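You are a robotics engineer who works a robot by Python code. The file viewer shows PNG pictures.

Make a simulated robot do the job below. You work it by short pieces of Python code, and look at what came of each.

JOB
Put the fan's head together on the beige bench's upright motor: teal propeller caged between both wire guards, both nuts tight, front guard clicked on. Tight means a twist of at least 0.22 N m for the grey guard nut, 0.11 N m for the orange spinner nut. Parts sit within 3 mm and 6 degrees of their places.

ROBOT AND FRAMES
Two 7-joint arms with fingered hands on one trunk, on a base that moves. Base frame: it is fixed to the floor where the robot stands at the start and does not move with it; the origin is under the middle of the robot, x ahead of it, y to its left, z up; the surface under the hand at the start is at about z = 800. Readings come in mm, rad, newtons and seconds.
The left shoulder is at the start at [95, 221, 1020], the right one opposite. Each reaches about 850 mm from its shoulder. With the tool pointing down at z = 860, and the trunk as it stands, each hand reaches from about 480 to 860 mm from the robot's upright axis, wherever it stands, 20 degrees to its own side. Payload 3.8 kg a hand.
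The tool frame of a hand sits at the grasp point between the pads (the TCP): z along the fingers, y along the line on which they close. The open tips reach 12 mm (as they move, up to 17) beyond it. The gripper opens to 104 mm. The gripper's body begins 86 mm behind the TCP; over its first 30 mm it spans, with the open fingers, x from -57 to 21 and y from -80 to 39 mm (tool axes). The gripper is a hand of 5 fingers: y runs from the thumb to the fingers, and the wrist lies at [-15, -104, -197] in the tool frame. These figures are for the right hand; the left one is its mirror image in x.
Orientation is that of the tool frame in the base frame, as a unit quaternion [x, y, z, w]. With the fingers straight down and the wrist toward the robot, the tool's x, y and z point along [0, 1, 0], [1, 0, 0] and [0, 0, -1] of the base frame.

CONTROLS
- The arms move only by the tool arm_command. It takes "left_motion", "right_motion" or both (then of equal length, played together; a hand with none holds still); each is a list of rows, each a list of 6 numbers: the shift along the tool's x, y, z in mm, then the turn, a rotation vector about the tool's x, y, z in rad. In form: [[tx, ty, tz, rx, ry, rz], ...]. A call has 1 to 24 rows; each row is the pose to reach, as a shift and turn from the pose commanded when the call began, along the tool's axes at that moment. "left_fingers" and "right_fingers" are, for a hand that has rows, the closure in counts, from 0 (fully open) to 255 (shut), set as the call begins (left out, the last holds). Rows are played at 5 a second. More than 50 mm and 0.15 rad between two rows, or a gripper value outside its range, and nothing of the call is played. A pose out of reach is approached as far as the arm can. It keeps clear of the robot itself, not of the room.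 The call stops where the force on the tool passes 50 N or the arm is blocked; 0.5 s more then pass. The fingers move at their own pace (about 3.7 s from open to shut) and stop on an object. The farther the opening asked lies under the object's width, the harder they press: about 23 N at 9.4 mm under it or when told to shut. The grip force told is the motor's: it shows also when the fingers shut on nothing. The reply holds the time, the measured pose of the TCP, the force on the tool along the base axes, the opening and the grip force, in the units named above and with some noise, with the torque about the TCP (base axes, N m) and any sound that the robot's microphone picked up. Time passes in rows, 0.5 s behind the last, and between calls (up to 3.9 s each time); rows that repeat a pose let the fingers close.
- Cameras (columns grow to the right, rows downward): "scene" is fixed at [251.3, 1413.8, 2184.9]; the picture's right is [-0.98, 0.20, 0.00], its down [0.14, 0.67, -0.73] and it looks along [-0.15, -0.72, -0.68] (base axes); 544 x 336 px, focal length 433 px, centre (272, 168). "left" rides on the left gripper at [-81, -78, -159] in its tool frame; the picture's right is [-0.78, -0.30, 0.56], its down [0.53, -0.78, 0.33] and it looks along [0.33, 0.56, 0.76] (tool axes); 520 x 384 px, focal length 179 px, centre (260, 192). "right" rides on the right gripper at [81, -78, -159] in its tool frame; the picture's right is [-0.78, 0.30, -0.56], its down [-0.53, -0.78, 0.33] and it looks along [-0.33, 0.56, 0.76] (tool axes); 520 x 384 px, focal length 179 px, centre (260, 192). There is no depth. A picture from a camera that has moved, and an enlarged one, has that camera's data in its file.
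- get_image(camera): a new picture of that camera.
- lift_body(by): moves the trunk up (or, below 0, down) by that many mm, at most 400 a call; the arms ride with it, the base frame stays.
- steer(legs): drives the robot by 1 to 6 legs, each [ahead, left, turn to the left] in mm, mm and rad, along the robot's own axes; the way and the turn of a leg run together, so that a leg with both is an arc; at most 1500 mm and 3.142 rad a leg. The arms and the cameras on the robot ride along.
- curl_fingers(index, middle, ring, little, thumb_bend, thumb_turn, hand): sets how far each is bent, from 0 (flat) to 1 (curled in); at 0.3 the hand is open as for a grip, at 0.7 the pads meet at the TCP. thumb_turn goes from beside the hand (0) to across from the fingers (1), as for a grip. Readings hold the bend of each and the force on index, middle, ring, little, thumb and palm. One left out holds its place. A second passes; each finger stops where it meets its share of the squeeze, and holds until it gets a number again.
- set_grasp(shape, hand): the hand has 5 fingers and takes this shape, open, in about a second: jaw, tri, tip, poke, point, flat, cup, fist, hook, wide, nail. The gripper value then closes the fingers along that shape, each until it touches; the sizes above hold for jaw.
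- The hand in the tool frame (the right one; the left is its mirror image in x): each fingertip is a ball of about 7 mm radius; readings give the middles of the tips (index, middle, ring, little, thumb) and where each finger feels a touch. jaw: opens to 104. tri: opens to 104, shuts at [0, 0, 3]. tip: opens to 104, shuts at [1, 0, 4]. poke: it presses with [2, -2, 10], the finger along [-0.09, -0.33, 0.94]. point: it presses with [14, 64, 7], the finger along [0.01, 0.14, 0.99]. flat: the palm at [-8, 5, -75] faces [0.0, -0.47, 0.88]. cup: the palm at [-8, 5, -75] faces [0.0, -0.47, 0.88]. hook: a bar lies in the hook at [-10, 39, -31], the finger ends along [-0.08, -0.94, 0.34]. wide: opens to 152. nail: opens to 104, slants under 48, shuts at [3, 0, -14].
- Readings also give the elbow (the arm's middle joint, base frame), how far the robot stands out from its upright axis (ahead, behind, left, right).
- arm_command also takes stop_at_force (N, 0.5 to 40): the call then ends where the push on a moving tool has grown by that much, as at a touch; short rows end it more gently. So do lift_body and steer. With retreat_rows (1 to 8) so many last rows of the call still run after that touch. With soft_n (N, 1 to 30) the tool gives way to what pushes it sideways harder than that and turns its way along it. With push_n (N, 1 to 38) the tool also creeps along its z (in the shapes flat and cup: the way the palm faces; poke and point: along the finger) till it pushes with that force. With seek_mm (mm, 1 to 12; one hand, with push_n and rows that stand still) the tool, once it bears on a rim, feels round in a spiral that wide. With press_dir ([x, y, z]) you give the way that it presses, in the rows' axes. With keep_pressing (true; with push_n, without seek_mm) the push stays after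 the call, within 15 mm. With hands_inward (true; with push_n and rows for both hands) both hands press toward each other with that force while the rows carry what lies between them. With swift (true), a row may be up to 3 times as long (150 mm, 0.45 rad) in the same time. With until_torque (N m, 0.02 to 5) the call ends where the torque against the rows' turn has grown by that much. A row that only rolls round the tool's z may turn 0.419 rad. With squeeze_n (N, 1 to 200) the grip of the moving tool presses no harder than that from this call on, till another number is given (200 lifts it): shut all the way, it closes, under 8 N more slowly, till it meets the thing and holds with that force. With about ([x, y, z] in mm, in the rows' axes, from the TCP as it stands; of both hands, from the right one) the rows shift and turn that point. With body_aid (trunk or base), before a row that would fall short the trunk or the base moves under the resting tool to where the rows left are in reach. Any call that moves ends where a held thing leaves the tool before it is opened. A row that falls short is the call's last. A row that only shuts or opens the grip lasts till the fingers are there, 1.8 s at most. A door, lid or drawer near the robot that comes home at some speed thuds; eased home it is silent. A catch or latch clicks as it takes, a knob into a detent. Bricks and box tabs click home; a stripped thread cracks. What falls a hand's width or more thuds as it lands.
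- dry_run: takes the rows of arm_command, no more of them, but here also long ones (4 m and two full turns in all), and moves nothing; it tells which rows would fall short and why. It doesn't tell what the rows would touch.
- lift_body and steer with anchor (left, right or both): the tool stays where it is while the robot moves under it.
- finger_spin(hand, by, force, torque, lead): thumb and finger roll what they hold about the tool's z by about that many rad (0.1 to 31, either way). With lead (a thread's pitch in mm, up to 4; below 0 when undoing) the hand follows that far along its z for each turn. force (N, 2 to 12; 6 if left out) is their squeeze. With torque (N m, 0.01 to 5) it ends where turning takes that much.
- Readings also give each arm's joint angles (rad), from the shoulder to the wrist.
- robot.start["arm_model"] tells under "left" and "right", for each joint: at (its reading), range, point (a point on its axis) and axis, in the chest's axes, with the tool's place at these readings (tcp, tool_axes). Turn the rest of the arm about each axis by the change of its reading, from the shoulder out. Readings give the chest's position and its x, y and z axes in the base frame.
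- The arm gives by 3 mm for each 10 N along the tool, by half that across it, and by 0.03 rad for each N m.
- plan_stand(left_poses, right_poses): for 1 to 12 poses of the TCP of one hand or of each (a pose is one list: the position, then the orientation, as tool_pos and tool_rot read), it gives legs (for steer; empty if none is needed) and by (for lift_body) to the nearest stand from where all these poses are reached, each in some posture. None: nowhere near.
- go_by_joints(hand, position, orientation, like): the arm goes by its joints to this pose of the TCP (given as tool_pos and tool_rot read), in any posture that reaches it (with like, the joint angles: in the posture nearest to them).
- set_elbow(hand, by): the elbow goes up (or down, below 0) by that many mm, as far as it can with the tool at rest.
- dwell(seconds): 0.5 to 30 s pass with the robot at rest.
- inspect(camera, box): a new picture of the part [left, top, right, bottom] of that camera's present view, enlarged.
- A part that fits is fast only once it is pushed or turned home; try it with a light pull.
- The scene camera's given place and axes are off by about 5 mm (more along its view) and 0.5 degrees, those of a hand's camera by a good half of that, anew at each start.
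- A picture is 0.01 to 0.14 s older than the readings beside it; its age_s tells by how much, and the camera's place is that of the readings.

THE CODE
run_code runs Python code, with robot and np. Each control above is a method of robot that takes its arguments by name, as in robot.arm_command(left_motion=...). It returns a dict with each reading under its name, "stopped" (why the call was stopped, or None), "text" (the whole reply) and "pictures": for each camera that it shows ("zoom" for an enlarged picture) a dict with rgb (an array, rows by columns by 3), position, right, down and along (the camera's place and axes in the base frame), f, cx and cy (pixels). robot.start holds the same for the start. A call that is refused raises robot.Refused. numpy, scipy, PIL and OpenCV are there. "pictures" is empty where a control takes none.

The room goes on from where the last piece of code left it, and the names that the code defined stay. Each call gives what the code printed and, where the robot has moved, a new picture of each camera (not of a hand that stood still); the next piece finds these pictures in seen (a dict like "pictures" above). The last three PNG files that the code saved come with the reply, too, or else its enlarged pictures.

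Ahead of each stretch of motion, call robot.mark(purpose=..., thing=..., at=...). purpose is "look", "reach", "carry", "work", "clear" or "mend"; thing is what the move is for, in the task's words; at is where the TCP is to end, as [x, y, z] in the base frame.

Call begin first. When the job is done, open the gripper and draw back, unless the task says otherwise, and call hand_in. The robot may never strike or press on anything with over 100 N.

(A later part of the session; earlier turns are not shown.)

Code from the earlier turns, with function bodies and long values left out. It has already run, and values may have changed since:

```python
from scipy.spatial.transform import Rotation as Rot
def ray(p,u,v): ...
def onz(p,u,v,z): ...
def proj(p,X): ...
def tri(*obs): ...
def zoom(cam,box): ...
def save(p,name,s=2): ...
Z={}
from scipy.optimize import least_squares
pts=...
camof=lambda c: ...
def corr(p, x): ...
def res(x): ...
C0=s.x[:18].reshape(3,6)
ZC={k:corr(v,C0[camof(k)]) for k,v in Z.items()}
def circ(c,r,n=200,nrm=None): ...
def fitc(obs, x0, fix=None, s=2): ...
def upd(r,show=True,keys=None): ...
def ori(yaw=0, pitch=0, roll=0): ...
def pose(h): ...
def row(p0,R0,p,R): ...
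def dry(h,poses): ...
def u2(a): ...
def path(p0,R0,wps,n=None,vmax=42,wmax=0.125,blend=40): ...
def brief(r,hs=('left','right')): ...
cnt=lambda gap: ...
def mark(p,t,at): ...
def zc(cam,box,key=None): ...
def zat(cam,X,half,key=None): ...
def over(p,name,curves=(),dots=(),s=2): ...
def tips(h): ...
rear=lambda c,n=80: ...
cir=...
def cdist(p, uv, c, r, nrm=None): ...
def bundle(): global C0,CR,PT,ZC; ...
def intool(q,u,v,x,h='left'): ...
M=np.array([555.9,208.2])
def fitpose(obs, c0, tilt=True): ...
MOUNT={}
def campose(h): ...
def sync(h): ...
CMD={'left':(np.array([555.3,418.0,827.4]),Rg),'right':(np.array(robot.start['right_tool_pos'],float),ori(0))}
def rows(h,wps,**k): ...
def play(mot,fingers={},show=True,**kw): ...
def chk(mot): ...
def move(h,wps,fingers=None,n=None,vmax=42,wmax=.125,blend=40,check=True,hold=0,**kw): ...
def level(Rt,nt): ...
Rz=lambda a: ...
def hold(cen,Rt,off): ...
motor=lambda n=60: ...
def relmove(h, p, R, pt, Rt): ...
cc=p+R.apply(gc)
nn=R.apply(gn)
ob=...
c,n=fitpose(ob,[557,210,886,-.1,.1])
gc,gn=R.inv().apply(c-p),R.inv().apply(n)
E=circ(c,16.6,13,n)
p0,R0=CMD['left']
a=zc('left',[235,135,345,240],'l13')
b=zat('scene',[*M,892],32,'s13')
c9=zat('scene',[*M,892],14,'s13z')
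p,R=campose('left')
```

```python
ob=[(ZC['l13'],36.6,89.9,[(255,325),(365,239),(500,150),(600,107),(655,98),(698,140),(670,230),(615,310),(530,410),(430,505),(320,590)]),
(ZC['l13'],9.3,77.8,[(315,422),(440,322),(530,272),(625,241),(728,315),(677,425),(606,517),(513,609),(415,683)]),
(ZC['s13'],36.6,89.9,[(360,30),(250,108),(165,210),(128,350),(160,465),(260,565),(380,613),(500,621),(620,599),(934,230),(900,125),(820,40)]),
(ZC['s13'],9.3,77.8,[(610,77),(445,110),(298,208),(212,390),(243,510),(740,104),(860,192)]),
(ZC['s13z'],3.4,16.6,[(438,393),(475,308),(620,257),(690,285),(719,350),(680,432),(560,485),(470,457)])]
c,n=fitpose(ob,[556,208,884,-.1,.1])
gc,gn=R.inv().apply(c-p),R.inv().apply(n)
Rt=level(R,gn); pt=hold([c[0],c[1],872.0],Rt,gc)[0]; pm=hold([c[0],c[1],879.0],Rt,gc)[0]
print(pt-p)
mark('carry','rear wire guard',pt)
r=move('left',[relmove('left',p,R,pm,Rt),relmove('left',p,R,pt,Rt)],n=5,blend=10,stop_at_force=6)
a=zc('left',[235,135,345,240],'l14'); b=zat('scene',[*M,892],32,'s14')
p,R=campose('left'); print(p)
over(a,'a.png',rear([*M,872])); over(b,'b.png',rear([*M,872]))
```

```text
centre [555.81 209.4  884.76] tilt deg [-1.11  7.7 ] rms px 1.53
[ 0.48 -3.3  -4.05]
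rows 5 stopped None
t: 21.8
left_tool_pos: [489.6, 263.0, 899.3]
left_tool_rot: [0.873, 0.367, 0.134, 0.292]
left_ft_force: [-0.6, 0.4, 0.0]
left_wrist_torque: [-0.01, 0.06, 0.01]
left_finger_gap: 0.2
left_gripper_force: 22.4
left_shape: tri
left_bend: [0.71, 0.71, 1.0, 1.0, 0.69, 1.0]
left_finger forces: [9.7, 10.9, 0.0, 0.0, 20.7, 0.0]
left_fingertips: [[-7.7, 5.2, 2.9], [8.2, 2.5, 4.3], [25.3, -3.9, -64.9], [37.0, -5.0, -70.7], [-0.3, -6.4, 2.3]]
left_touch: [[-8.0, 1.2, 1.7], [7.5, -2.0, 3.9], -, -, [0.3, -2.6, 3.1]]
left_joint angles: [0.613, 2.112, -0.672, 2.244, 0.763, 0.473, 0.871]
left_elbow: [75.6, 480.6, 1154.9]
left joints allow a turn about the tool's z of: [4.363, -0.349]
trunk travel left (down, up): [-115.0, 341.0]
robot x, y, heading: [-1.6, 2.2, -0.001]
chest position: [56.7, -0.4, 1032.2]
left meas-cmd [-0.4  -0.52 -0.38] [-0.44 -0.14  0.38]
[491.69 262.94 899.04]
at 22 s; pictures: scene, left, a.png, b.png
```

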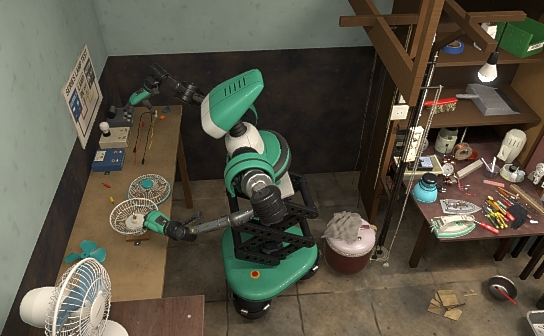

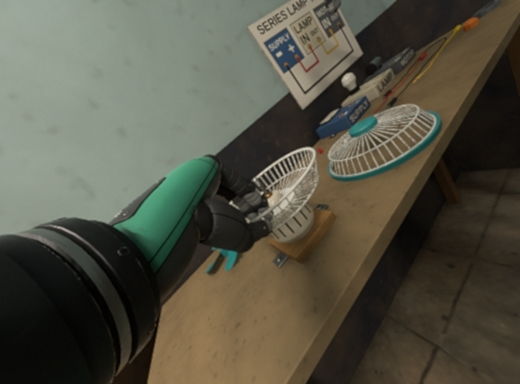

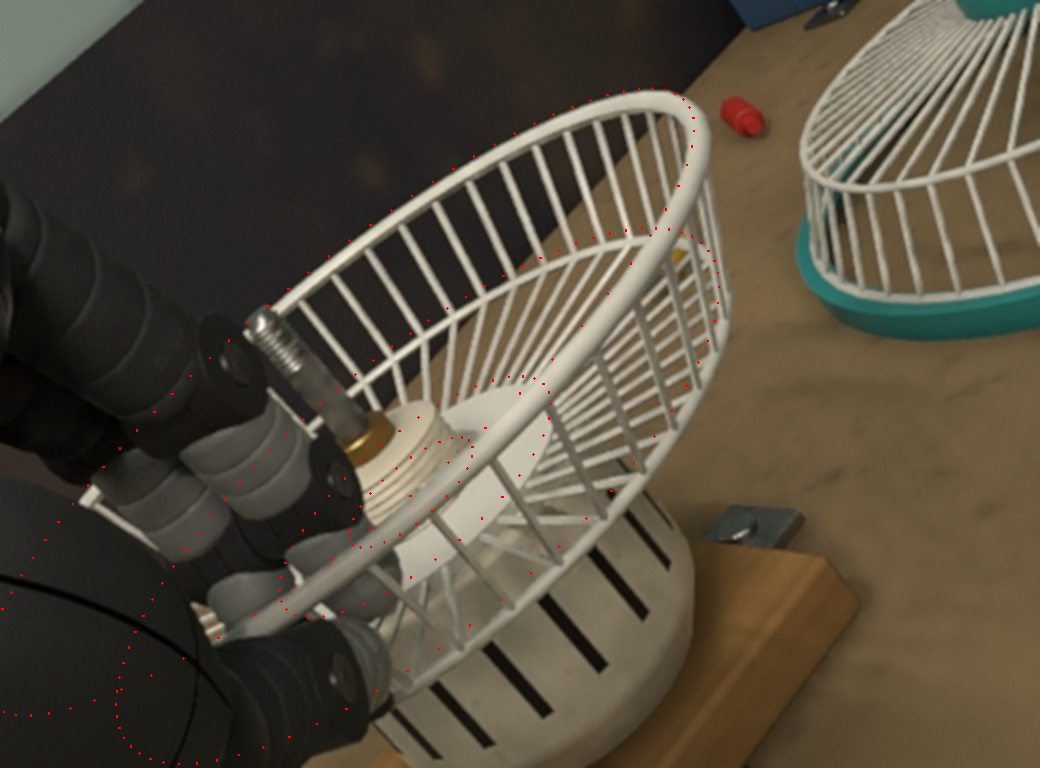

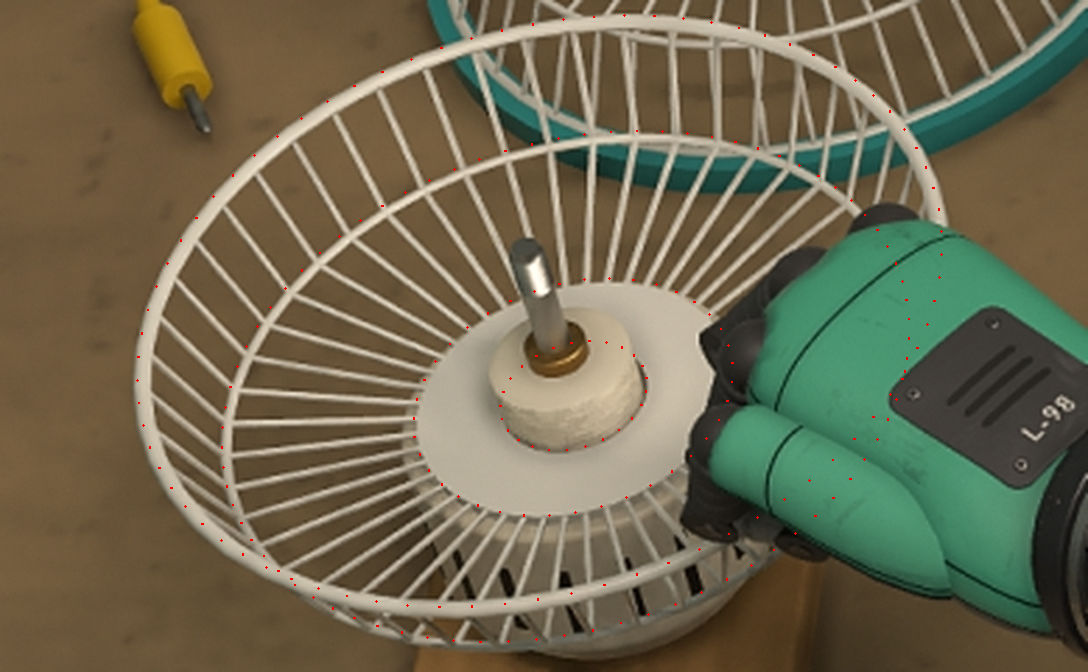

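```python
p0,R0=CMD['left']
out=np.array([*(p0[:2]-M)/np.linalg.norm(p0[:2]-M),0])
w=[(p0+out*16+[0,0,30],R0),(np.array([435,385,955]),R0)]
w=[(p0+out*20+[0,0,36],R0),(np.array([435,385,955]),R0)]
mark('clear','rear wire guard',w[-1][0])
rr=[[0]*6]+rows('left',w,vmax=26,blend=15)
chk({'left':rr})
r=play({'left':[[0]*6]},{'left':cnt(30)},show=False); print(r['left_finger_gap'],r['t'],r['stopped'])
assert r['left_finger_gap']>20
r=play({'left':rr[1:]})
b=zat('scene',[*M,892],32,'s15'); a=zat('left',[*M,892],55,'l15')
over(a,'a.png',rear([*M,871.7])); over(b,'b.png',rear([*M,871.7]))
```

```text
32.4 23.5 None
rows 8 stopped None
t: 25.5
left_tool_pos: [432.8, 384.7, 954.3]
left_tool_rot: [0.873, 0.368, 0.134, 0.292]
left_ft_force: [0.8, 0.5, 0.2]
left_wrist_torque: [0.01, 0.01, -0.01]
left_finger_gap: 32.4
left_gripper_force: 0.2
left_shape: tri
left_bend: [0.59, 0.58, 0.95, 0.96, 0.57, 1.0]
left_finger forces: [0.0, 0.1, 0.1, 0.1, 0.1, 0.1]
left_fingertips: [[-7.9, 22.0, 4.0], [8.9, 23.2, 3.9], [24.8, -6.7, -54.5], [35.3, -8.1, -61.9], [-1.2, -22.9, 2.8]]
left_joint angles: [0.766, 2.384, -0.956, 2.044, 0.616, 0.962, 1.075]
left_elbow: [22.1, 441.6, 1201.2]
left joints allow a turn about the tool's z of: [5.411, -0.873]
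trunk travel left (down, up): [-115.0, 341.0]
robot x, y, heading: [-1.6, 2.2, -0.001]
chest position: [56.9, -0.2, 1032.3]
left meas-cmd [-2.2 -0.3 -0.7] [-0.46 -0.1   0.48]
at 26 s; pictures: scene, left, a.png, b.png
```

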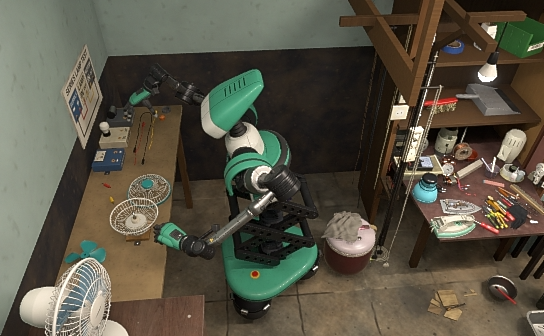

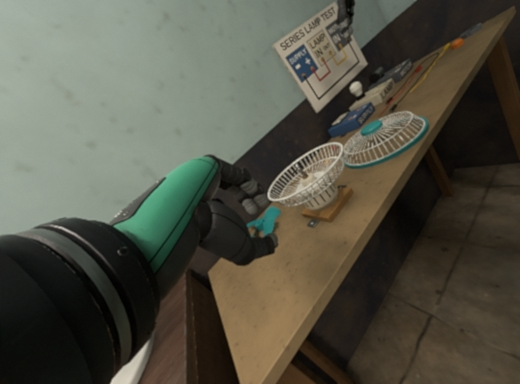

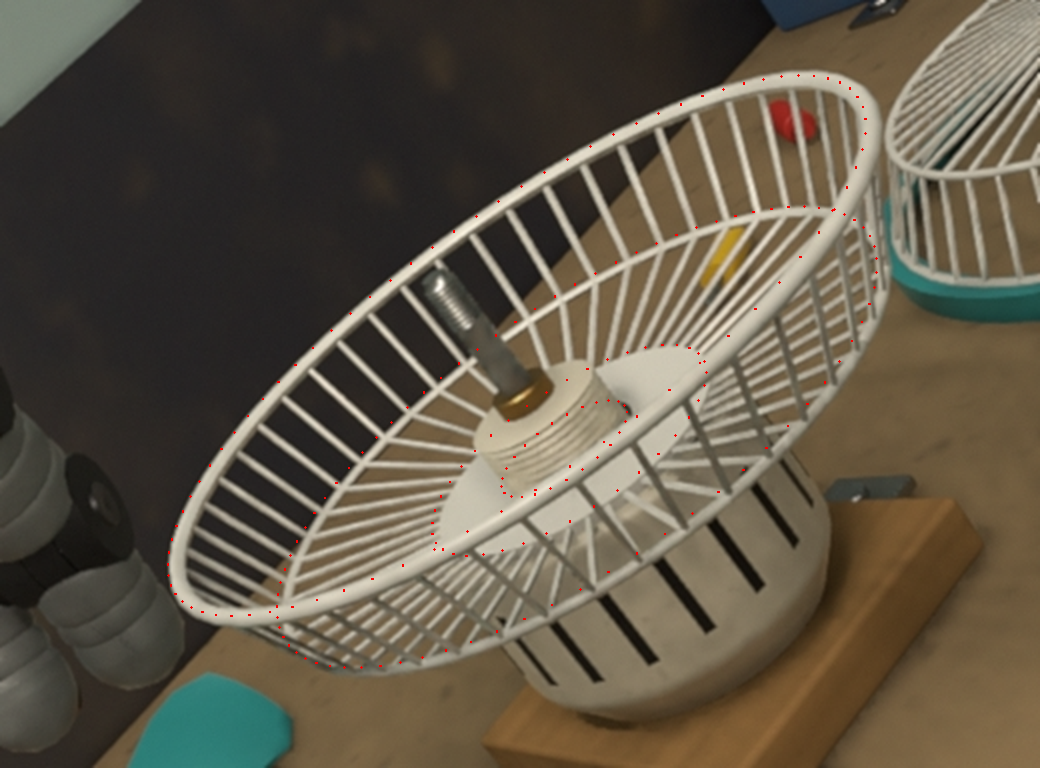

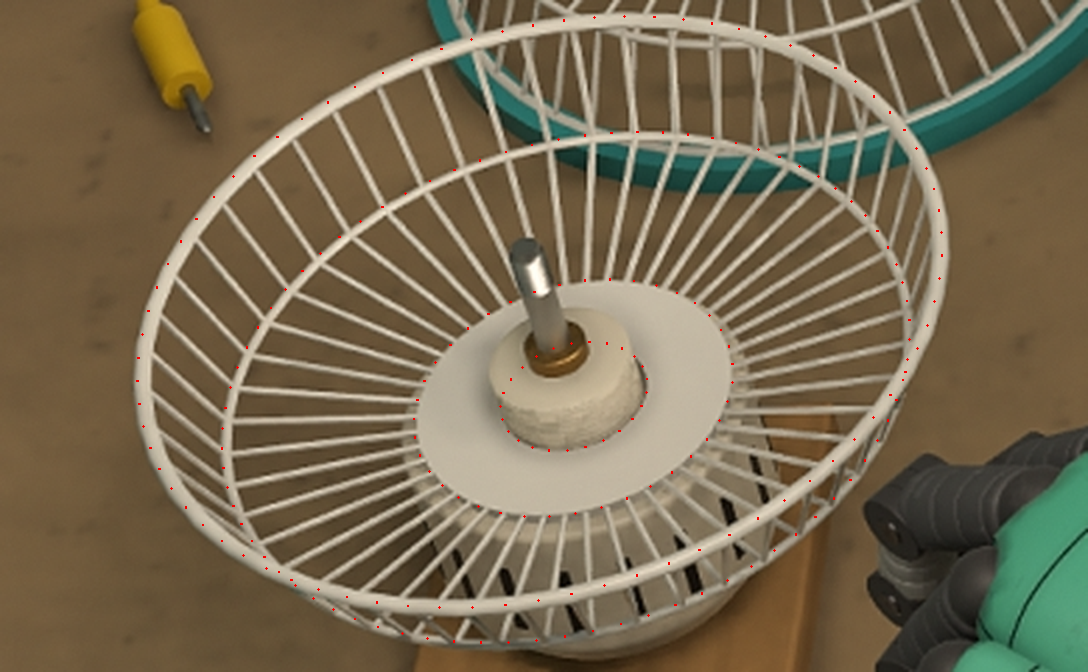

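```python
GN=np.array([431.2,-632.3]); ON=np.array([454.0,-562.9])
mark('reach','grey guard nut',[*GN,813.5])
r=upd(robot.set_grasp(shape='tip',hand='right'),False); print(r['right_fingertips'])
r=move('right',[([440,-580,920],ori(-40)),([*GN,862],ori(-45))],fingers=cnt(70),vmax=40)
a=zat('right',[*GN,825],50,'r2'); b=zat('scene',[440,-610,830],28,'s16')
nutc=[circ([*GN,814.7],16.6,30),circ([*GN,801.3],24.3,40),circ([*ON,801.3],14.8,30)]
sync('right')
over(a,'a.png',nutc,tips('right')); over(b,'b.png',nutc,tips('right')); print(pose('right')[0])
```

```text
[[1.1, 57.3, 3.8], [-9.1, -2.6, -45.9], [-25.1, -7.3, -52.2], [-37.7, -9.1, -56.4], [0.2, -59.1, 1.5]]
rows 14 stopped None
t: 29.9
right_tool_pos: [430.1, -632.5, 861.5]
right_tool_rot: [0.924, 0.382, 0.0, 0.0]
right_ft_force: [-0.8, 0.4, -0.1]
right_wrist_torque: [-0.01, 0.01, -0.01]
right_finger_gap: 70.4
right_gripper_force: 0.0
right_shape: tip
right_bend: [0.43, 0.93, 0.95, 0.96, 0.43, 1.0]
right_finger forces: [0.1, 0.0, 0.0, 0.0, 0.0, 0.0]
right_fingertips: [[0.3, 42.0, 3.8], [-9.3, -4.2, -47.0], [-25.5, -7.0, -54.8], [-36.3, -7.9, -62.2], [0.1, -43.0, 2.7]]
right_joint angles: [1.471, 1.948, -1.183, 1.808, 1.269, -1.059, 0.798]
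right_elbow: [24.8, -502.1, 1063.0]
right joints allow a turn about the tool's z of: [1.222, -2.094]
trunk travel left (down, up): [-115.0, 341.0]
robot x, y, heading: [-1.6, 2.2, -0.001]
chest position: [57.0, -0.2, 1031.8]
right meas-cmd [-1.1 -0.2 -0.5] [ 0.    0.   -0.08]
[ 429.8  -632.39  859.83]
at 30 s; pictures: scene, right, a.png, b.png
```

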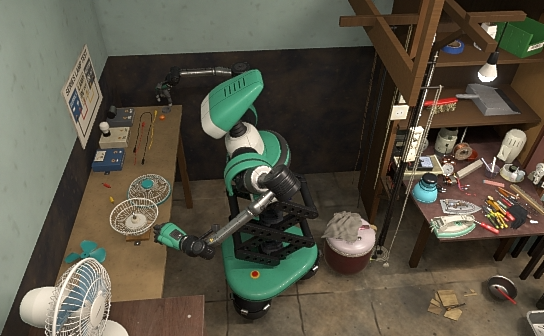

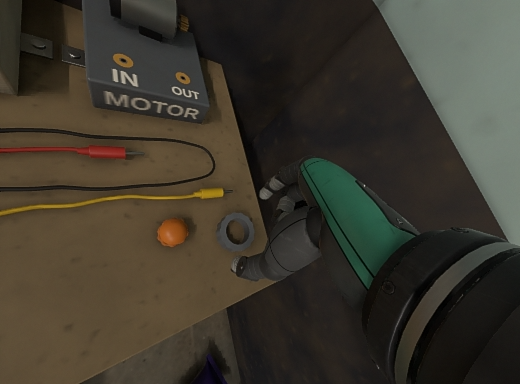

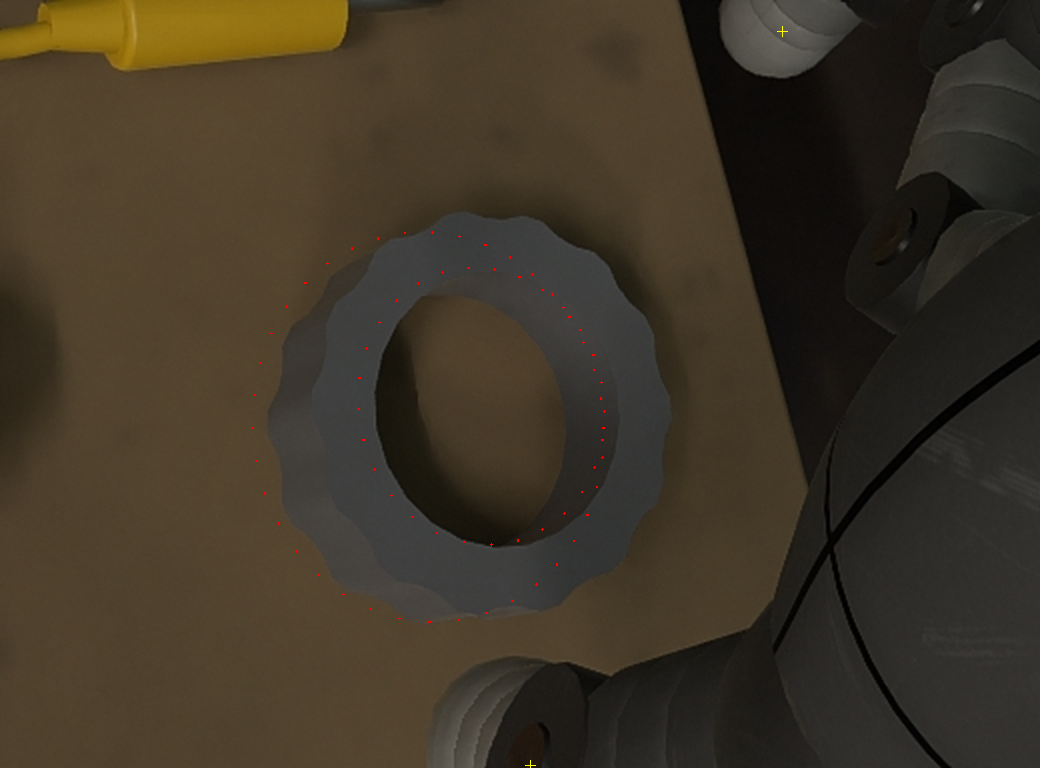

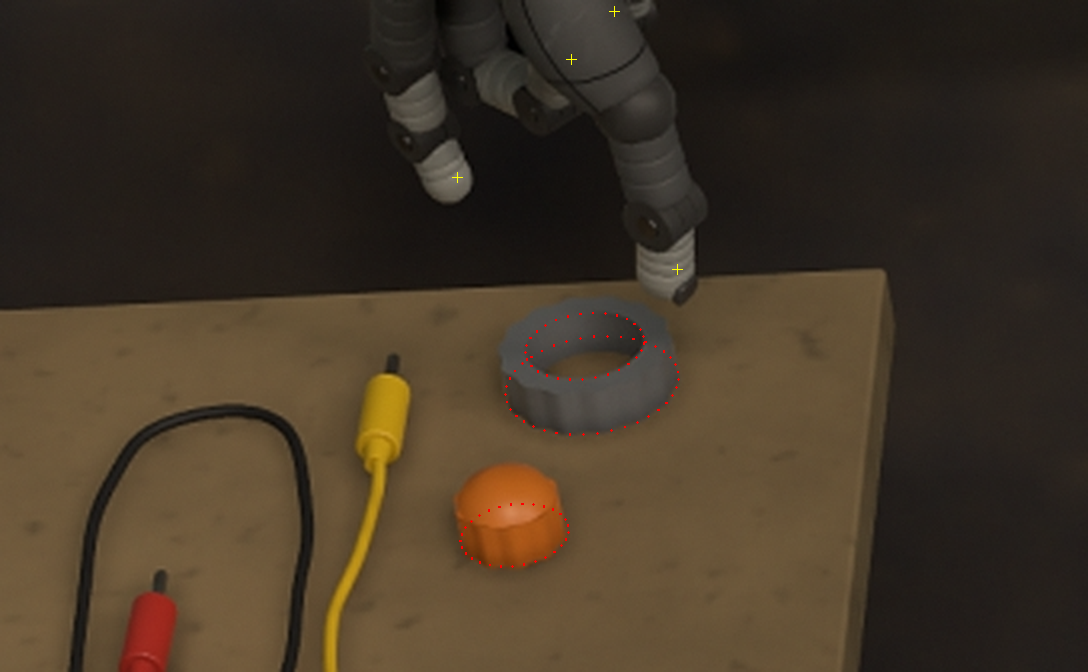

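```python
a=zat('right',[*ON,810],43,'r2o'); over(a,'a.png')
b=zc('right',[195,155,295,229],'r2p'); over(b,'b.png',dots=tips('right'))
over(ZC['l6m'],'c.png')
for i in range(3): print(robot.get_image(camera='right')['pictures']['right']['position'])
```

```text
[ 432.6 -519.5 1018.6]
[ 432.6 -519.5 1018.6]
[ 432.6 -519.5 1018.6]
at 30 s; pictures: a.png, b.png, c.png
```

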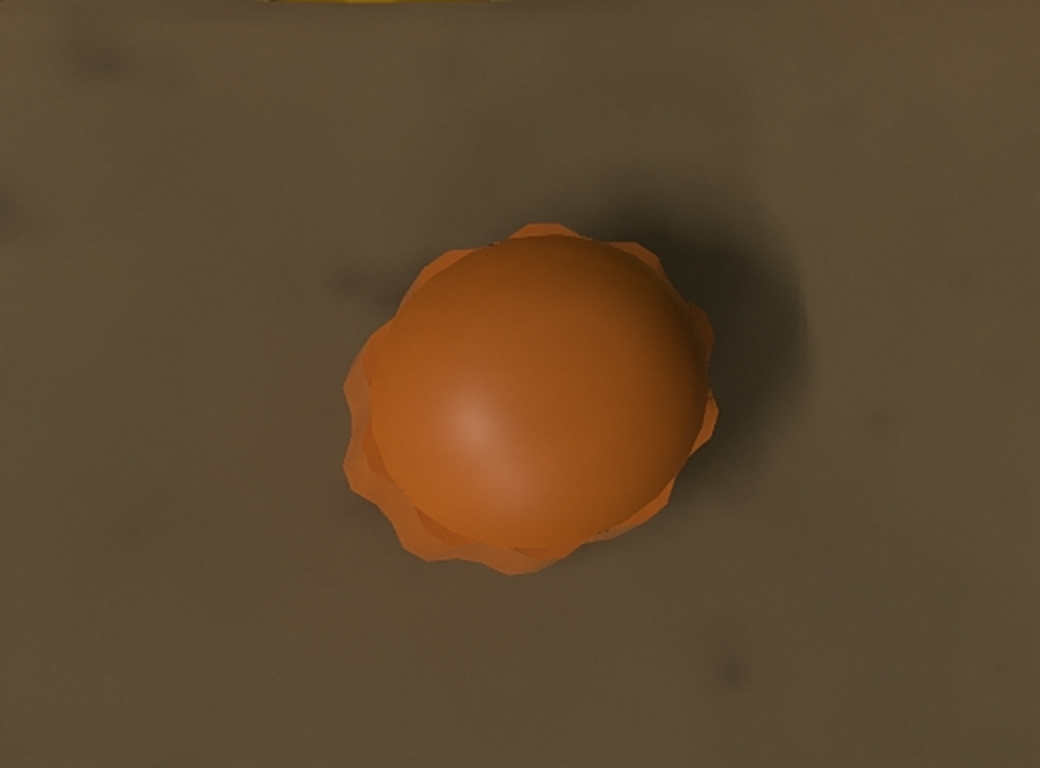

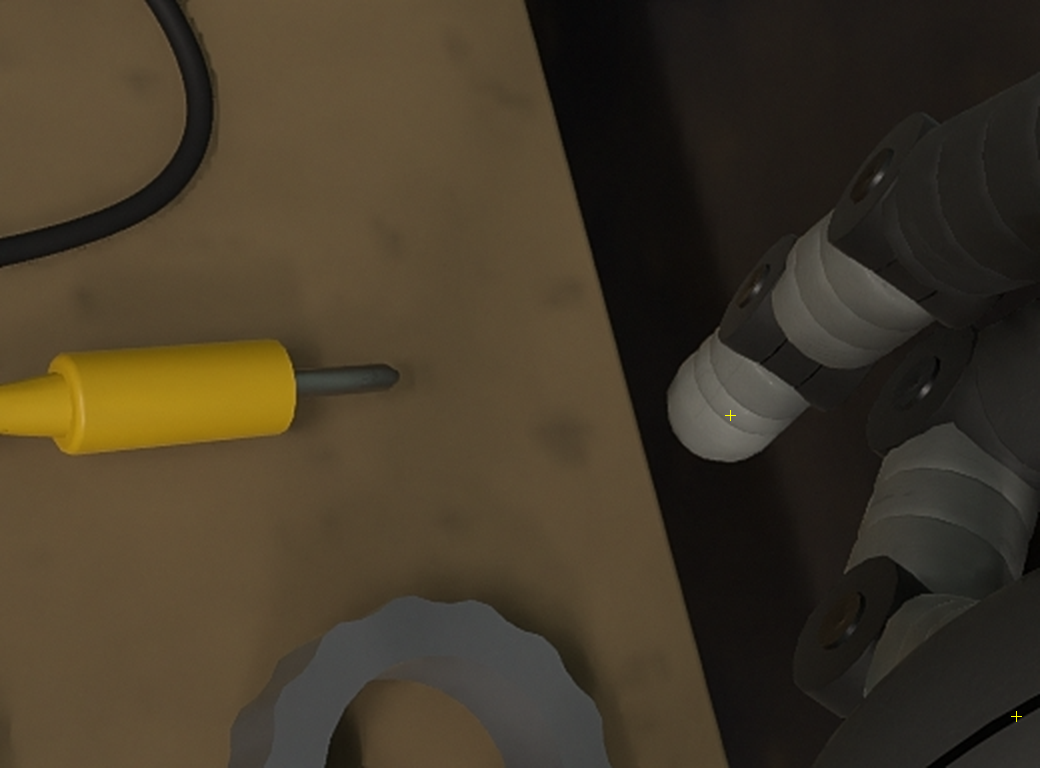

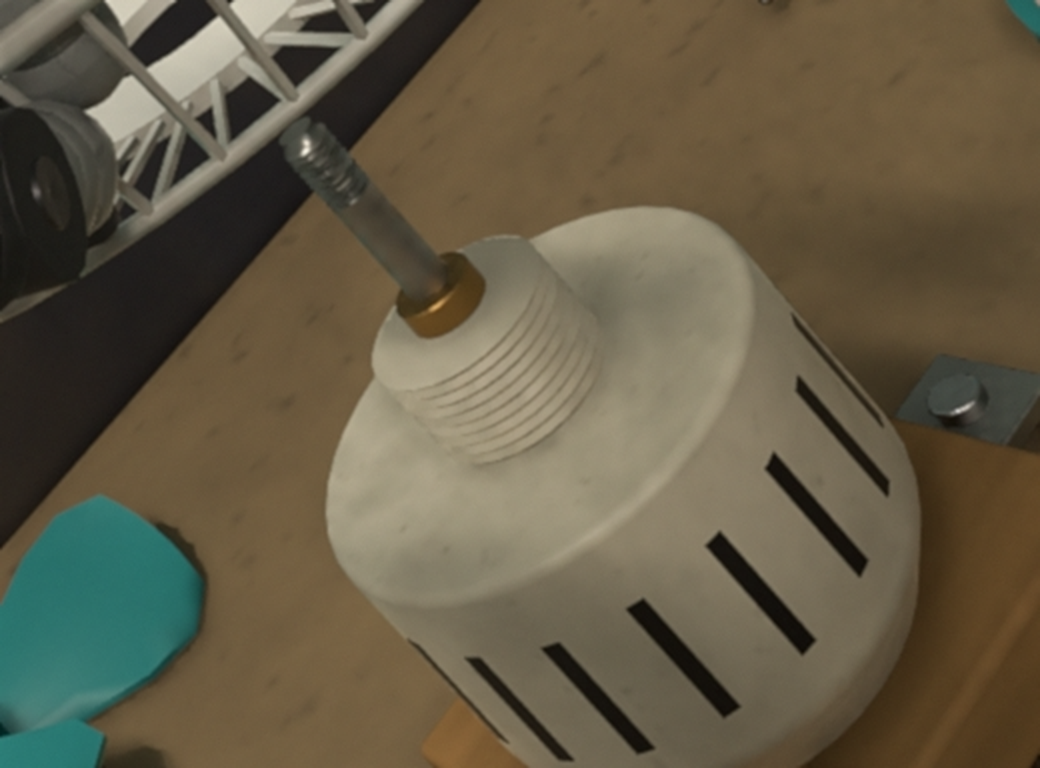

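```python
pts['plug']+=[('r2p',397,376)]
pts['shaft']+=[('l6m',296,133)]; pts['boltR']+=[('l6m',955,394)]; pts['brR1']+=[('l6m',941,355)]; pts['bd++']+=[('l6m',423,747)]
cir['gin'][1].append(('r2',[(376,400),(395,325),(430,286),(490,268),(560,300),(603,358),(619,420),(605,490),(560,535),(505,547),(440,522),(392,465)]))
cir['gbot'][1].append(('r2',[(268,425),(289,330),(330,280),(284,508),(335,583),(410,620)]))
cir['ginb']=([432,-633,801,16.6],[('r2',[(450,295),(510,315),(552,368),(566,430),(553,497),(525,535)])])
cir['obot'][1].append(('r2o',[(344,388),(344,467),(352,490),(404,550),(427,561),(510,575),(535,572)]))
cir['otop']=([454,-563,814,15],[('r2o',[(530,224),(557,223),(635,242),(657,256),(706,314),(714,338),(718,413),(712,437),(668,503),(427,265),(449,251)]),('rn',[(420,371),(435,186),(400,177)]),('sn',[(474,423),(576,405)])])
cir['neck'][1].append(('l6m',[(372,360),(385,320),(500,237),(530,244),(538,275),(495,342),(440,382),(400,389)]))
TIPS=[('l2r','left',[-8.3,21,4.1],(373,552)),('l2r','left',[9.5,20.3,4.4],(262,627)),('r2p','right',[.3,42,3.8],(723,406))]
def toolof(p,h):
    Rc=Rot.from_matrix(np.array([p['right'],p['down'],p['along']]).T); R=Rc*MOUNT[h][1].inv(); return p['position']-R.apply(MOUNT[h][0]),R
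def bundle(show=True):
    global C0,PT,CR,ZC,DP
    names=list(pts); cn=list(cir)
    used=sorted({c for k in names for c,_,_ in pts[k]}|{c for k in cn for c,_ in cir[k][1]})
    gs=sorted({tuple(Z[c]['position']) for c in used if c[0]!='s'})
    X0=np.concatenate([C0.ravel()]+[tri(*[(corr(Z[c],C0[camof(c)]),u/2,w/2) for c,u,w in pts[k]])[0] for k in names]+[cir[k][0] for k in cn]+[np.zeros(3*len(gs))]); o=18+3*len(names); o2=o+4*len(cn)
    def res(x):
        r=list(x[o2:]/1.0)
        for i,(sp,sr) in enumerate([(4,.006),(2.2,.004),(2.2,.004)]):
            r+=list(x[6*i:6*i+6]/np.array([sp,sp,sp*2,sr,sr,sr]))
        Q={c:corr(Z[c],x[6*camof(c):6*camof(c)+6]) for c in used}
        for c in used:
            if c[0]!='s': j=gs.index(tuple(Z[c]['position'])); Q[c]['position']=Q[c]['position']+x[o2+3*j:o2+3*j+3]
        for c,h,t,uv in TIPS:
            p,R=toolof(Z[c],h); r+=list((proj(corr(Z[c],x[6*camof(c):6*camof(c)+6]),p+R.apply(t))-np.array(uv)/2)/3)
        P={k:x[18+3*j:21+3*j] for j,k in enumerate(names)}; Cc={k:x[o+4*j:o+4*j+4] for j,k in enumerate(cn)}
        for k in names:
            for c,u,w in pts[k]: r+=list((proj(Q[c],P[k])-[u/2,w/2])/1.3)
        for k in cn:
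            for c,uv in cir[k][1]: r+=list(cdist(Q[c],np.array(uv)/2,Cc[k][:3],Cc[k][3])/1.5)
        for a,b in[('bd++','bd-+'),('bd-+','bd--'),('bd--','bd+-'),('brL1','brL2'),('brL1','brR1'),('brR1','brR2')]: r.append((P[a][2]-P[b][2])/.5)
        r.append((P['plug'][2]-P['ytip'][2])/2)
        r+=[(Cc['rrim'][2]-Cc['rrim0'][2])/.3,(Cc['rrim'][3]-Cc['rrim0'][3])/.2,(Cc['gbot'][2]-P['brL1'][2]+2.5)/1,(Cc['obot'][2]-Cc['gbot'][2])/.3]
        r+=list((Cc['ginb']-[*Cc['gin'][:2],Cc['gbot'][2],Cc['gin'][3]])/.15)+list((Cc['gbot']-Cc['gin'])[:2]/.2)+list((Cc['obot']-Cc['otop'])[[0,1,3]]/.2)
        return np.array(r)
    s=least_squares(res,X0,x_scale='jac',loss='soft_l1',max_nfev=15)
    C0=s.x[:18].reshape(3,6); PT={k:s.x[18+3*j:21+3*j] for j,k in enumerate(names)}; CR={k:s.x[o+4*j:o+4*j+4] for j,k in enumerate(cn)}
    DP={g:s.x[o2+3*j:o2+3*j+3] for j,g in enumerate(gs)}
    ZC={k:corr(v,C0[camof(k)]) for k,v in Z.items()}
    print('cost',s.cost,len(s.fun)); print(C0[:,:3],np.degrees(C0[:,3:])); print([(np.array(g),d) for g,d in DP.items()])
    for k in ('shaft','prop','brL1'): print(k,PT[k])
    for k in CR: print(k,CR[k]); cir[k]=(list(CR[k]),cir[k][1])
bundle()
print('tool now',toolof(Z['r2'],'right')[0]+DP[tuple(Z['r2']['position'])])
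```

```text
cost 46.375799834772096 431
[[-8.36  0.04  7.5 ]
 [-0.89  3.28 -4.47]
 [ 2.45  0.78  1.11]] [[ 0.38 -0.03 -0.43]
 [-0.17  0.02 -0.02]
 [-0.15 -0.02  0.03]]
[(array([ 309.1,  315.7, 1030.7]), array([-0.06, -0.03, -0.07])), (array([319.4, 341.9, 965.5]), array([-0.15,  0.45,  0.05])), (array([ 421.5, -132.7, 1225.1]), array([-0.34, -0.35, -0.07])), (array([ 432.6, -519.5, 1018.6]), array([ 0.38, -0.08,  0.02])), (array([ 486.5,  139.5, 1271.1]), array([-0.12,  0.11,  0.14]))]
shaft [555.41 207.35 926.51]
prop [751.2  296.84 823.18]
brL1 [573.98 272.11 803.7 ]
rrim0 [573.17 422.1  837.44  89.8 ]
rplate0 [573.47 421.71 804.23  36.06]
rrim [634.4  418.03 837.4   89.84]
rmid [633.31 418.4  810.16  77.6 ]
rplate [634.73 417.75 804.08  36.08]
rhole [634.29 417.71 804.42  16.55]
neck [555.33 207.41 887.59  16.05]
collar [555.58 207.26 893.05   6.95]
hub [750.99 296.78 822.86  16.06]
boss [516.6  -15.53 859.3   22.88]
fmid [516.34 -15.81 836.48  77.93]
frim [516.55 -15.94 810.08  89.97]
gin [ 429.26 -634.56  814.78   16.64]
gbot [ 429.24 -634.51  801.17   24.47]
obot [ 452.31 -564.06  801.21   14.5 ]
ginb [ 429.22 -634.57  801.17   16.68]
otop [ 452.34 -564.03  813.82   14.52]
tool now [ 430.17 -632.46  859.85]
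at 30 s; pictures: none, as the robot has not moved
```

```python
M=np.array([555.4,207.4]); GN=np.array([429.25,-634.5]); ON=np.array([452.3,-564.05])
CMD['right']=(np.array([430.3,-632.4,860.8]),CMD['right'][1])
mark('reach','grey guard nut',[*GN,813.3])
r=move('right',[([*GN,813.3],ori(-45))],fingers=cnt(62),n=5)
r=play({'right':[[0]*6]},{'right':255},squeeze_n=12)
sync('right'); print(pose('right')[0])
a=zat('right',[*GN,812],50,'r3'); over(a,'a.png',[circ([*GN,814.8],16.6,30)],tips('right'))
```

```text
rows 5 stopped None
t: 31.1
right_tool_pos: [431.5, -635.1, 814.1]
right_tool_rot: [0.924, 0.382, 0.0, 0.0]
right_ft_force: [0.2, -0.9, 0.0]
right_wrist_torque: [-0.02, -0.02, 0.02]
right_finger_gap: 61.1
right_gripper_force: 0.1
right_shape: tip
right_bend: [0.46, 0.93, 0.95, 0.96, 0.47, 1.0]
right_finger forces: [0.0, 0.0, 0.0, 0.0, 0.1, 0.0]
right_fingertips: [[0.2, 38.5, 3.8], [-9.3, -4.2, -47.0], [-25.5, -7.0, -54.8], [-37.6, -7.4, -63.1], [0.4, -38.1, 3.2]]
right_joint angles: [1.478, 1.93, -1.319, 1.803, 1.197, -0.948, 0.86]
right_elbow: [27.4, -506.3, 1057.8]
right joints allow a turn about the tool's z of: [1.571, -2.269]
trunk travel left (down, up): [-115.0, 341.0]
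robot x, y, heading: [-1.6, 2.2, -0.001]
chest position: [56.5, 0.6, 1033.0]
right meas-cmd [ 2.25 -0.6   0.8 ] [ 0.    0.   -0.08]
rows 1 stopped None
t: 32.8
right_tool_pos: [431.5, -635.0, 814.4]
right_tool_rot: [0.924, 0.382, 0.0, 0.0]
right_ft_force: [-0.6, 0.2, 0.2]
right_mean force: [0.31, -0.2, 0.04]
right_wrist_torque: [0.01, 0.0, -0.03]
right_finger_gap: 41.1
right_gripper_force: 11.5
right_shape: tip
right_bend: [0.54, 0.97, 0.99, 1.0, 0.54, 1.0]
right_finger forces: [11.7, 0.0, 0.0, 0.1, 11.8, 0.0]
right_fingertips: [[-0.2, 27.5, 3.9], [-8.7, -3.6, -53.0], [-24.6, -6.5, -60.7], [-36.1, -6.9, -67.0], [0.8, -28.5, 3.2]]
right_touch: [[0.5, 23.2, 3.9], -, -, -, [-0.9, -24.0, 3.1]]
right_joint angles: [1.478, 1.93, -1.319, 1.805, 1.197, -0.948, 0.86]
right_elbow: [27.4, -506.3, 1057.8]
right joints allow a turn about the tool's z of: [1.571, -2.269]
trunk travel left (down, up): [-115.0, 341.0]
robot x, y, heading: [-1.6, 2.2, -0.001]
chest position: [56.6, 0.7, 1032.9]
right meas-cmd [ 2.25 -0.5   1.1 ] [ 0.    0.   -0.08]
[ 430.85 -635.86  813.98]
at 33 s; pictures: scene, right, a.png
```

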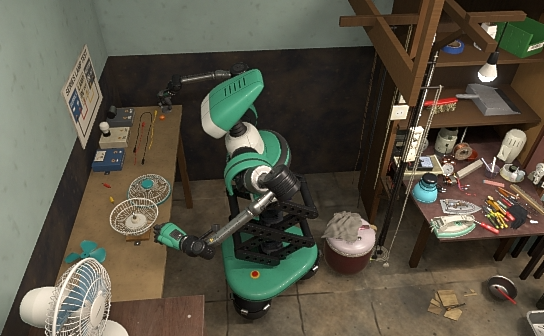

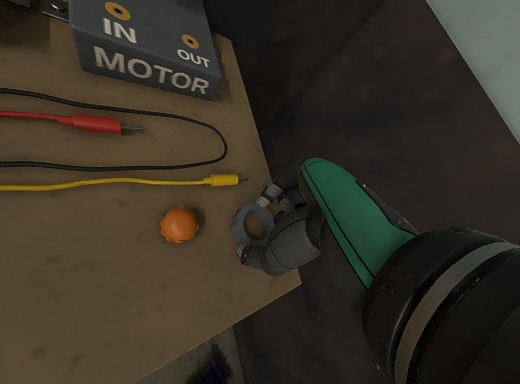

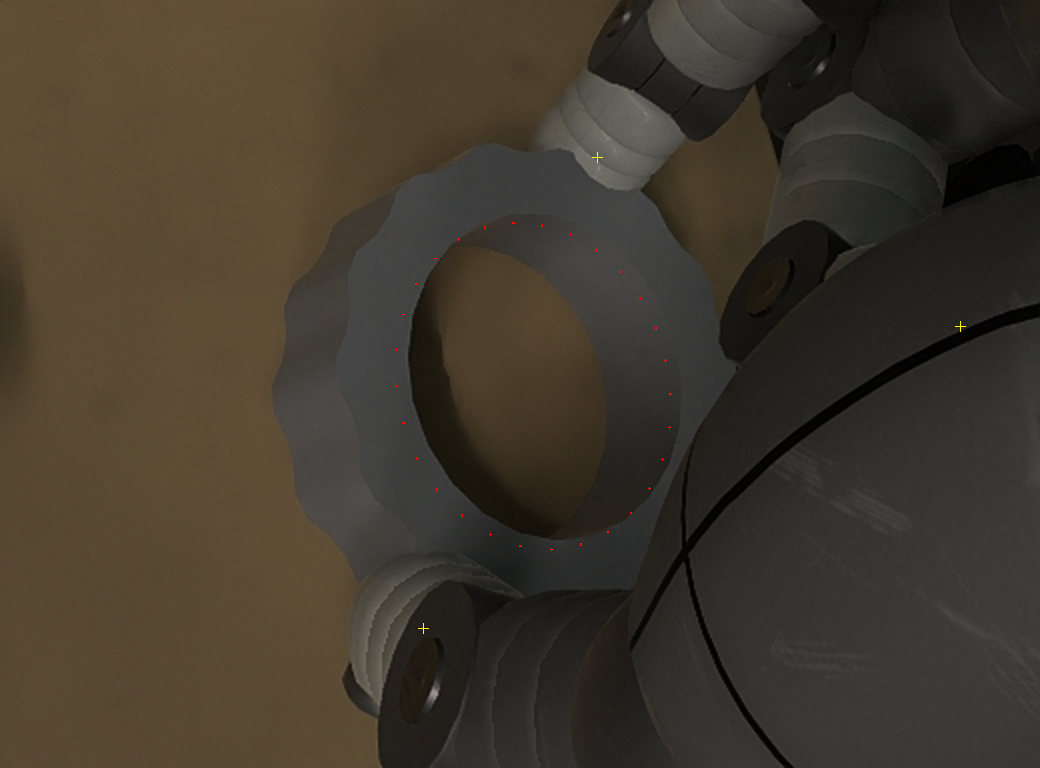

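```python
for ys in ([50,20,-10,-40,-70],[50,80,110,140]):
    dry('right',[([450,-580,930],ori(-35)),([*M,960],ori(50))]+[([*M,895],ori(y)) for y in ys])
CMD['right']=(np.array([430.6,-635.0,814.0]),CMD['right'][1])
p0=CMD['right'][0]
w=[(p0+[3,15,75],ori(-45)),([520,20,962],ori(30)),([*M,958],ori(50))]
print(len(rows('right',w,vmax=47,wmax=.13,blend=50)))
```

```text
right hand would fall short: row 6, 7 (row 6: joint 2 at its end (1 is at the shoulder); short by 1.0 mm and 0.314 rad; no clear posture reaches the last pose from here; it does with the base 71.0 mm ahead and 71.0 to the left; it does with the tool turned by [0.471, -0.227, 0.0] rad about the base axes; with body_aid the robot looks for a place from which the rows are in reach)
right fingertips at the last pose, as now bent (base frame): [[562.0, 185.0, 891.0], [543.0, 211.0, 948.0], [526.0, 208.0, 956.0], [516.0, 204.0, 962.0], [543.0, 237.0, 892.0]]
right hand would fall short: row 6 (row 6: joint 2 at its end (1 is at the shoulder); short by 0.0 mm and 3.473 rad; no clear posture reaches the last pose from here; it does with the base 71.0 mm ahead and 71.0 to the left; it does with the tool turned by [0.401, -0.332, 0.0] rad about the base axes; with body_aid the robot looks for a place from which the rows are in reach)
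right fingertips at the last pose, as now bent (base frame): [[532.0, 227.0, 891.0], [561.0, 214.0, 948.0], [574.0, 225.0, 956.0], [581.0, 233.0, 962.0], [575.0, 191.0, 892.0]]
23
at 33 s; pictures: scene
```

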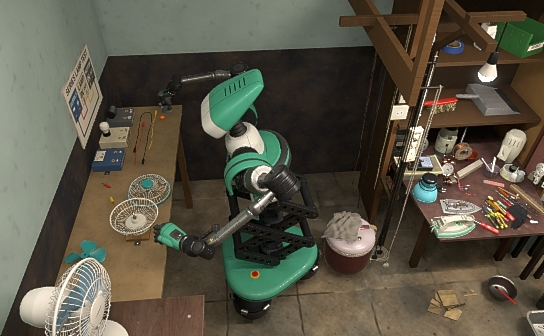

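```python
mark('carry','grey guard nut',[*M,900])
w=[(p0+[3,15,75],ori(-45)),([520,20,962],ori(42)),([*M,955],ori(65))]
r=move('right',w,vmax=46,wmax=.13,blend=50)
p,R=sync('right'); print(p)
a=zc('right',[195,195,295,269],'r4'); b=zat('left',[*M,925],50,'l16'); c=zat('scene',[*M,925],22,'s17')
nut=lambda c:[circ([c[0],c[1],c[2]+13.6],16.6,30),circ(c,24.4,40)]
for q,nm in((a,'a'),(b,'b'),(c,'c')): over(q,nm+'.png',nut(p+[0,0,-13])+motor()[1:])
```

```text
rows 24 stopped None
t: 38.3
right_tool_pos: [553.8, 208.7, 955.8]
right_tool_rot: [0.215, 0.977, -0.001, -0.001]
right_ft_force: [0.7, -0.8, -0.1]
right_wrist_torque: [-0.02, 0.01, -0.03]
right_finger_gap: 40.4
right_gripper_force: 11.4
right_shape: tip
right_bend: [0.54, 1.0, 1.0, 1.0, 0.55, 1.0]
right_finger forces: [11.4, 0.1, 0.0, 0.0, 11.4, 0.0]
right_fingertips: [[-0.2, 27.5, 3.9], [-8.6, -2.1, -58.0], [-26.2, -4.6, -66.0], [-36.9, -5.9, -70.7], [0.8, -28.5, 3.2]]
right_touch: [[0.7, 23.3, 3.7], -, -, -, [-1.2, -23.8, 2.8]]
right_joint angles: [1.948, -0.075, -1.236, 1.126, 1.454, -1.257, 0.065]
right_elbow: [384.1, -170.0, 1046.3]
right joints allow a turn about the tool's z of: [1.396, -0.698]
trunk travel left (down, up): [-115.0, 341.0]
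robot x, y, heading: [-1.6, 2.2, -0.001]
chest position: [57.9, 0.7, 1029.6]
right meas-cmd [-1.6  1.3  0.8] [-0.09  0.14  0.18]
[553.33 208.11 956.37]
at 38 s; pictures: scene, right, a.png, b.png, c.png
```

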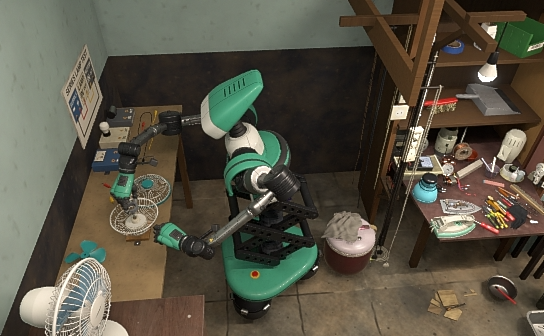

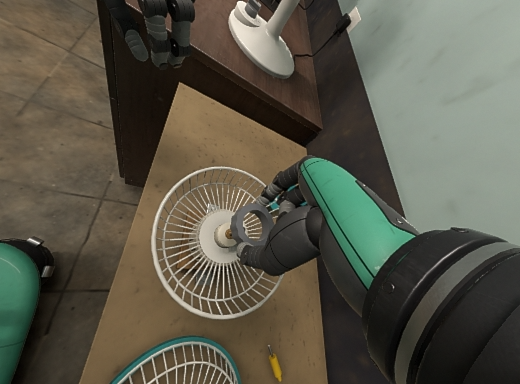

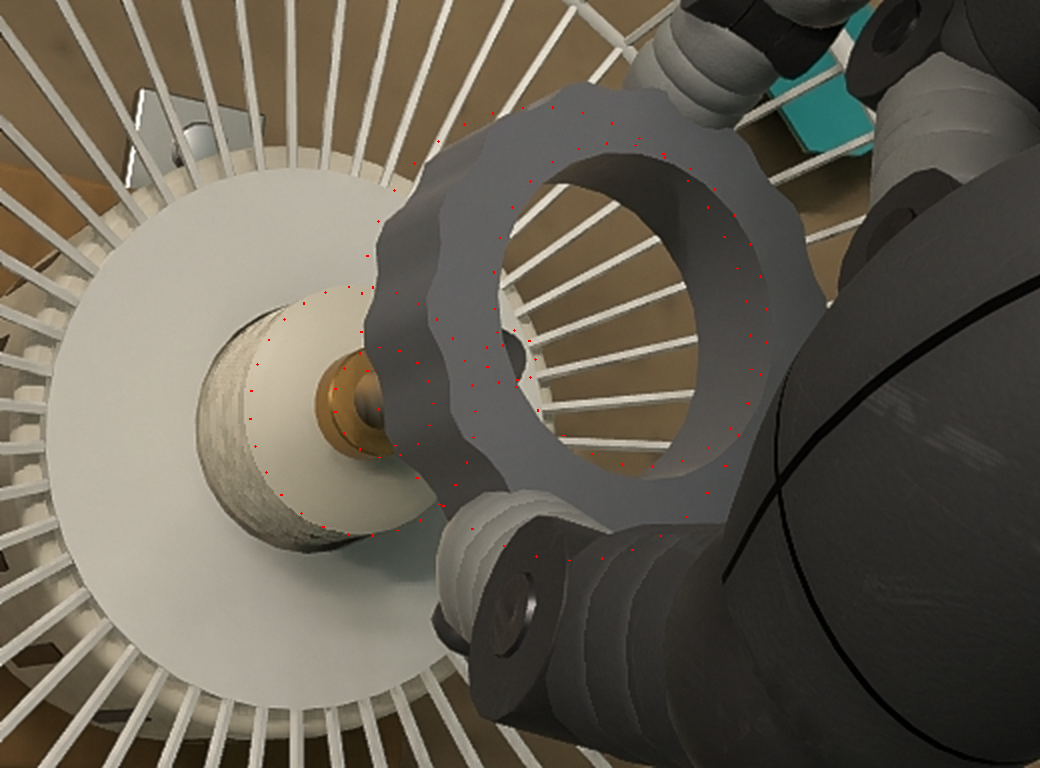

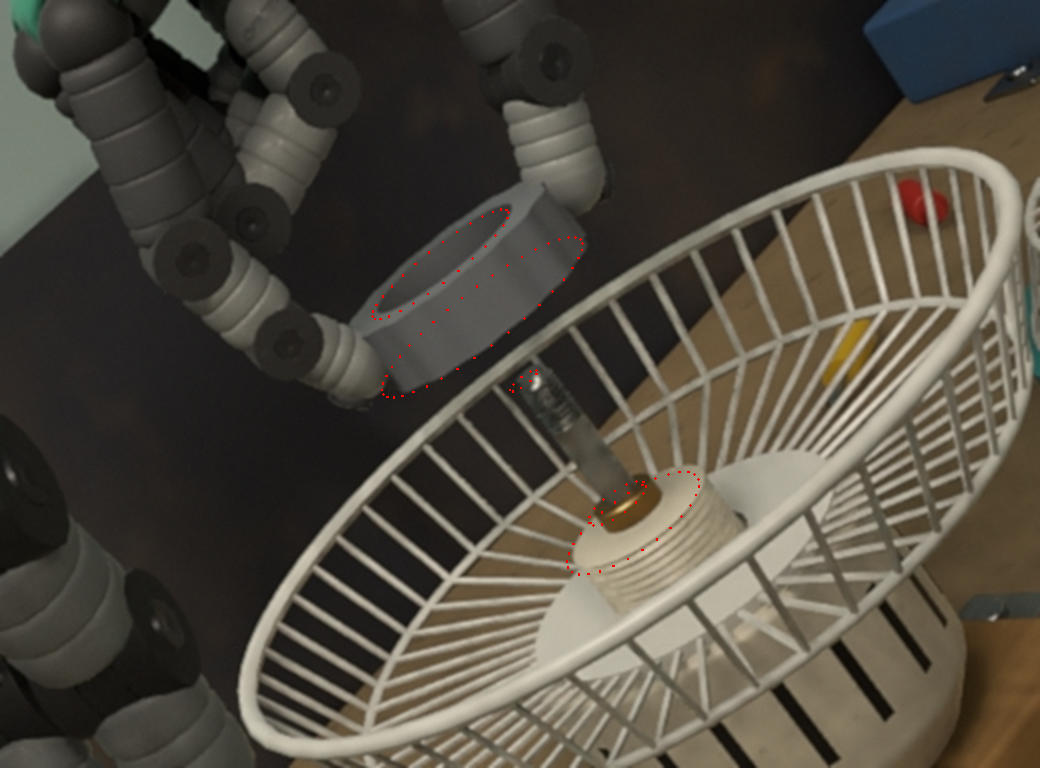

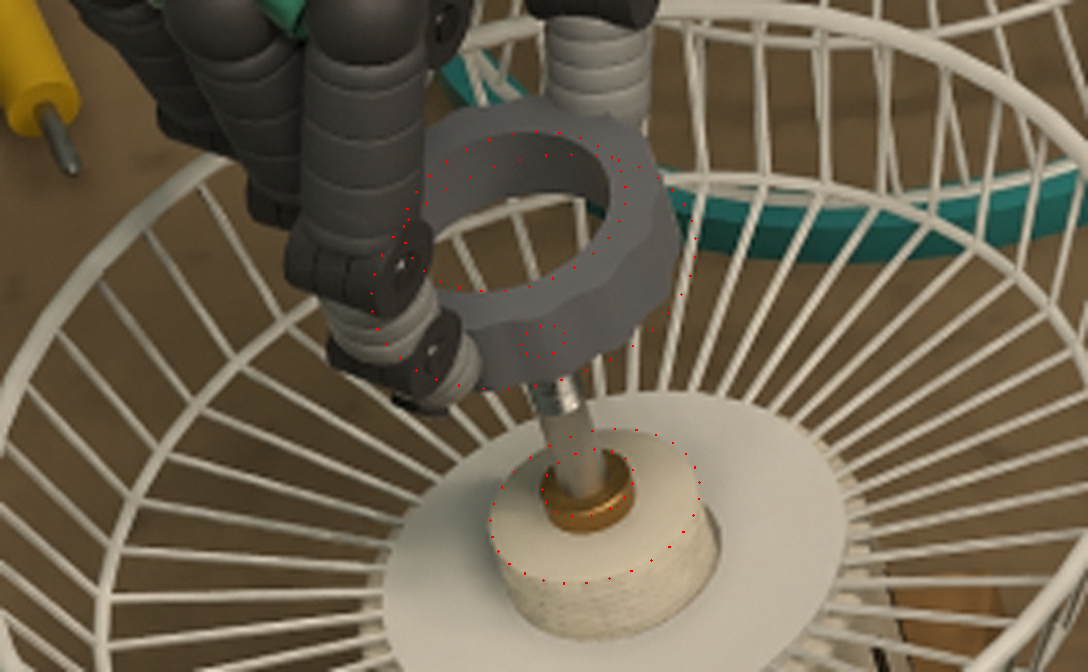

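```python
def reg(p,cs):
    # shift a picture's camera so that known circles [(centre,r,pts)] fit
    def f(x):
        q=dict(p); q['position']=p['position']+x
        return np.concatenate([cdist(q,np.array(uv)/2,c,r) for c,r,uv in cs]+[x/1.2])
    x=least_squares(f,np.zeros(3)+1e-3,diff_step=None).x; q=dict(p); q['position']=p['position']+x; print('reg',x); return q
NK=[*M,887.6]
qa=reg(ZC['r4'],[(NK,16.05,[(244,410),(255,352),(290,306),(345,284),(262,480),(305,521),(360,535),(420,517)])])
qb=reg(ZC['l16'],[(NK,16.05,[(572,555),(590,524),(685,466),(705,477),(680,522),(630,558),(590,572)])])
qc=reg(ZC['s17'],[(NK,16.05,[(489,520),(510,472),(620,428),(680,450),(700,495),(660,555),(570,584),(510,562)])])
ob=[(qa,13.6,16.65,[(499,295),(515,218),(560,168),(620,153),(690,180),(745,245),(770,335),(755,412),(715,460),(650,479),(570,445),(520,380)]),
(qa,0,16.65,[(565,184),(630,205),(680,265),(699,350),(688,425),(660,463)]),
(qb,13.6,16.65,[(377,310),(410,262),(470,218),(510,207),(490,246),(430,293)]),
(qc,13.6,16.65,[(440,163),(490,137),(540,132),(590,152),(611,195),(590,245),(540,280),(470,293)])]
c,n=fitpose(ob,[555,208,943,0.001,0.001]); print(c[:2]-M)
```

```text
reg [ 1.19 -0.01 -0.61]
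reg [ 1.03  0.86 -0.25]
reg [-0.11  0.09 -0.25]
centre [555.32 207.09 942.49] tilt deg [-0.14  0.58] rms px 1.33
[-0.08 -0.31]
at 38 s; pictures: none, as the robot has not moved
```

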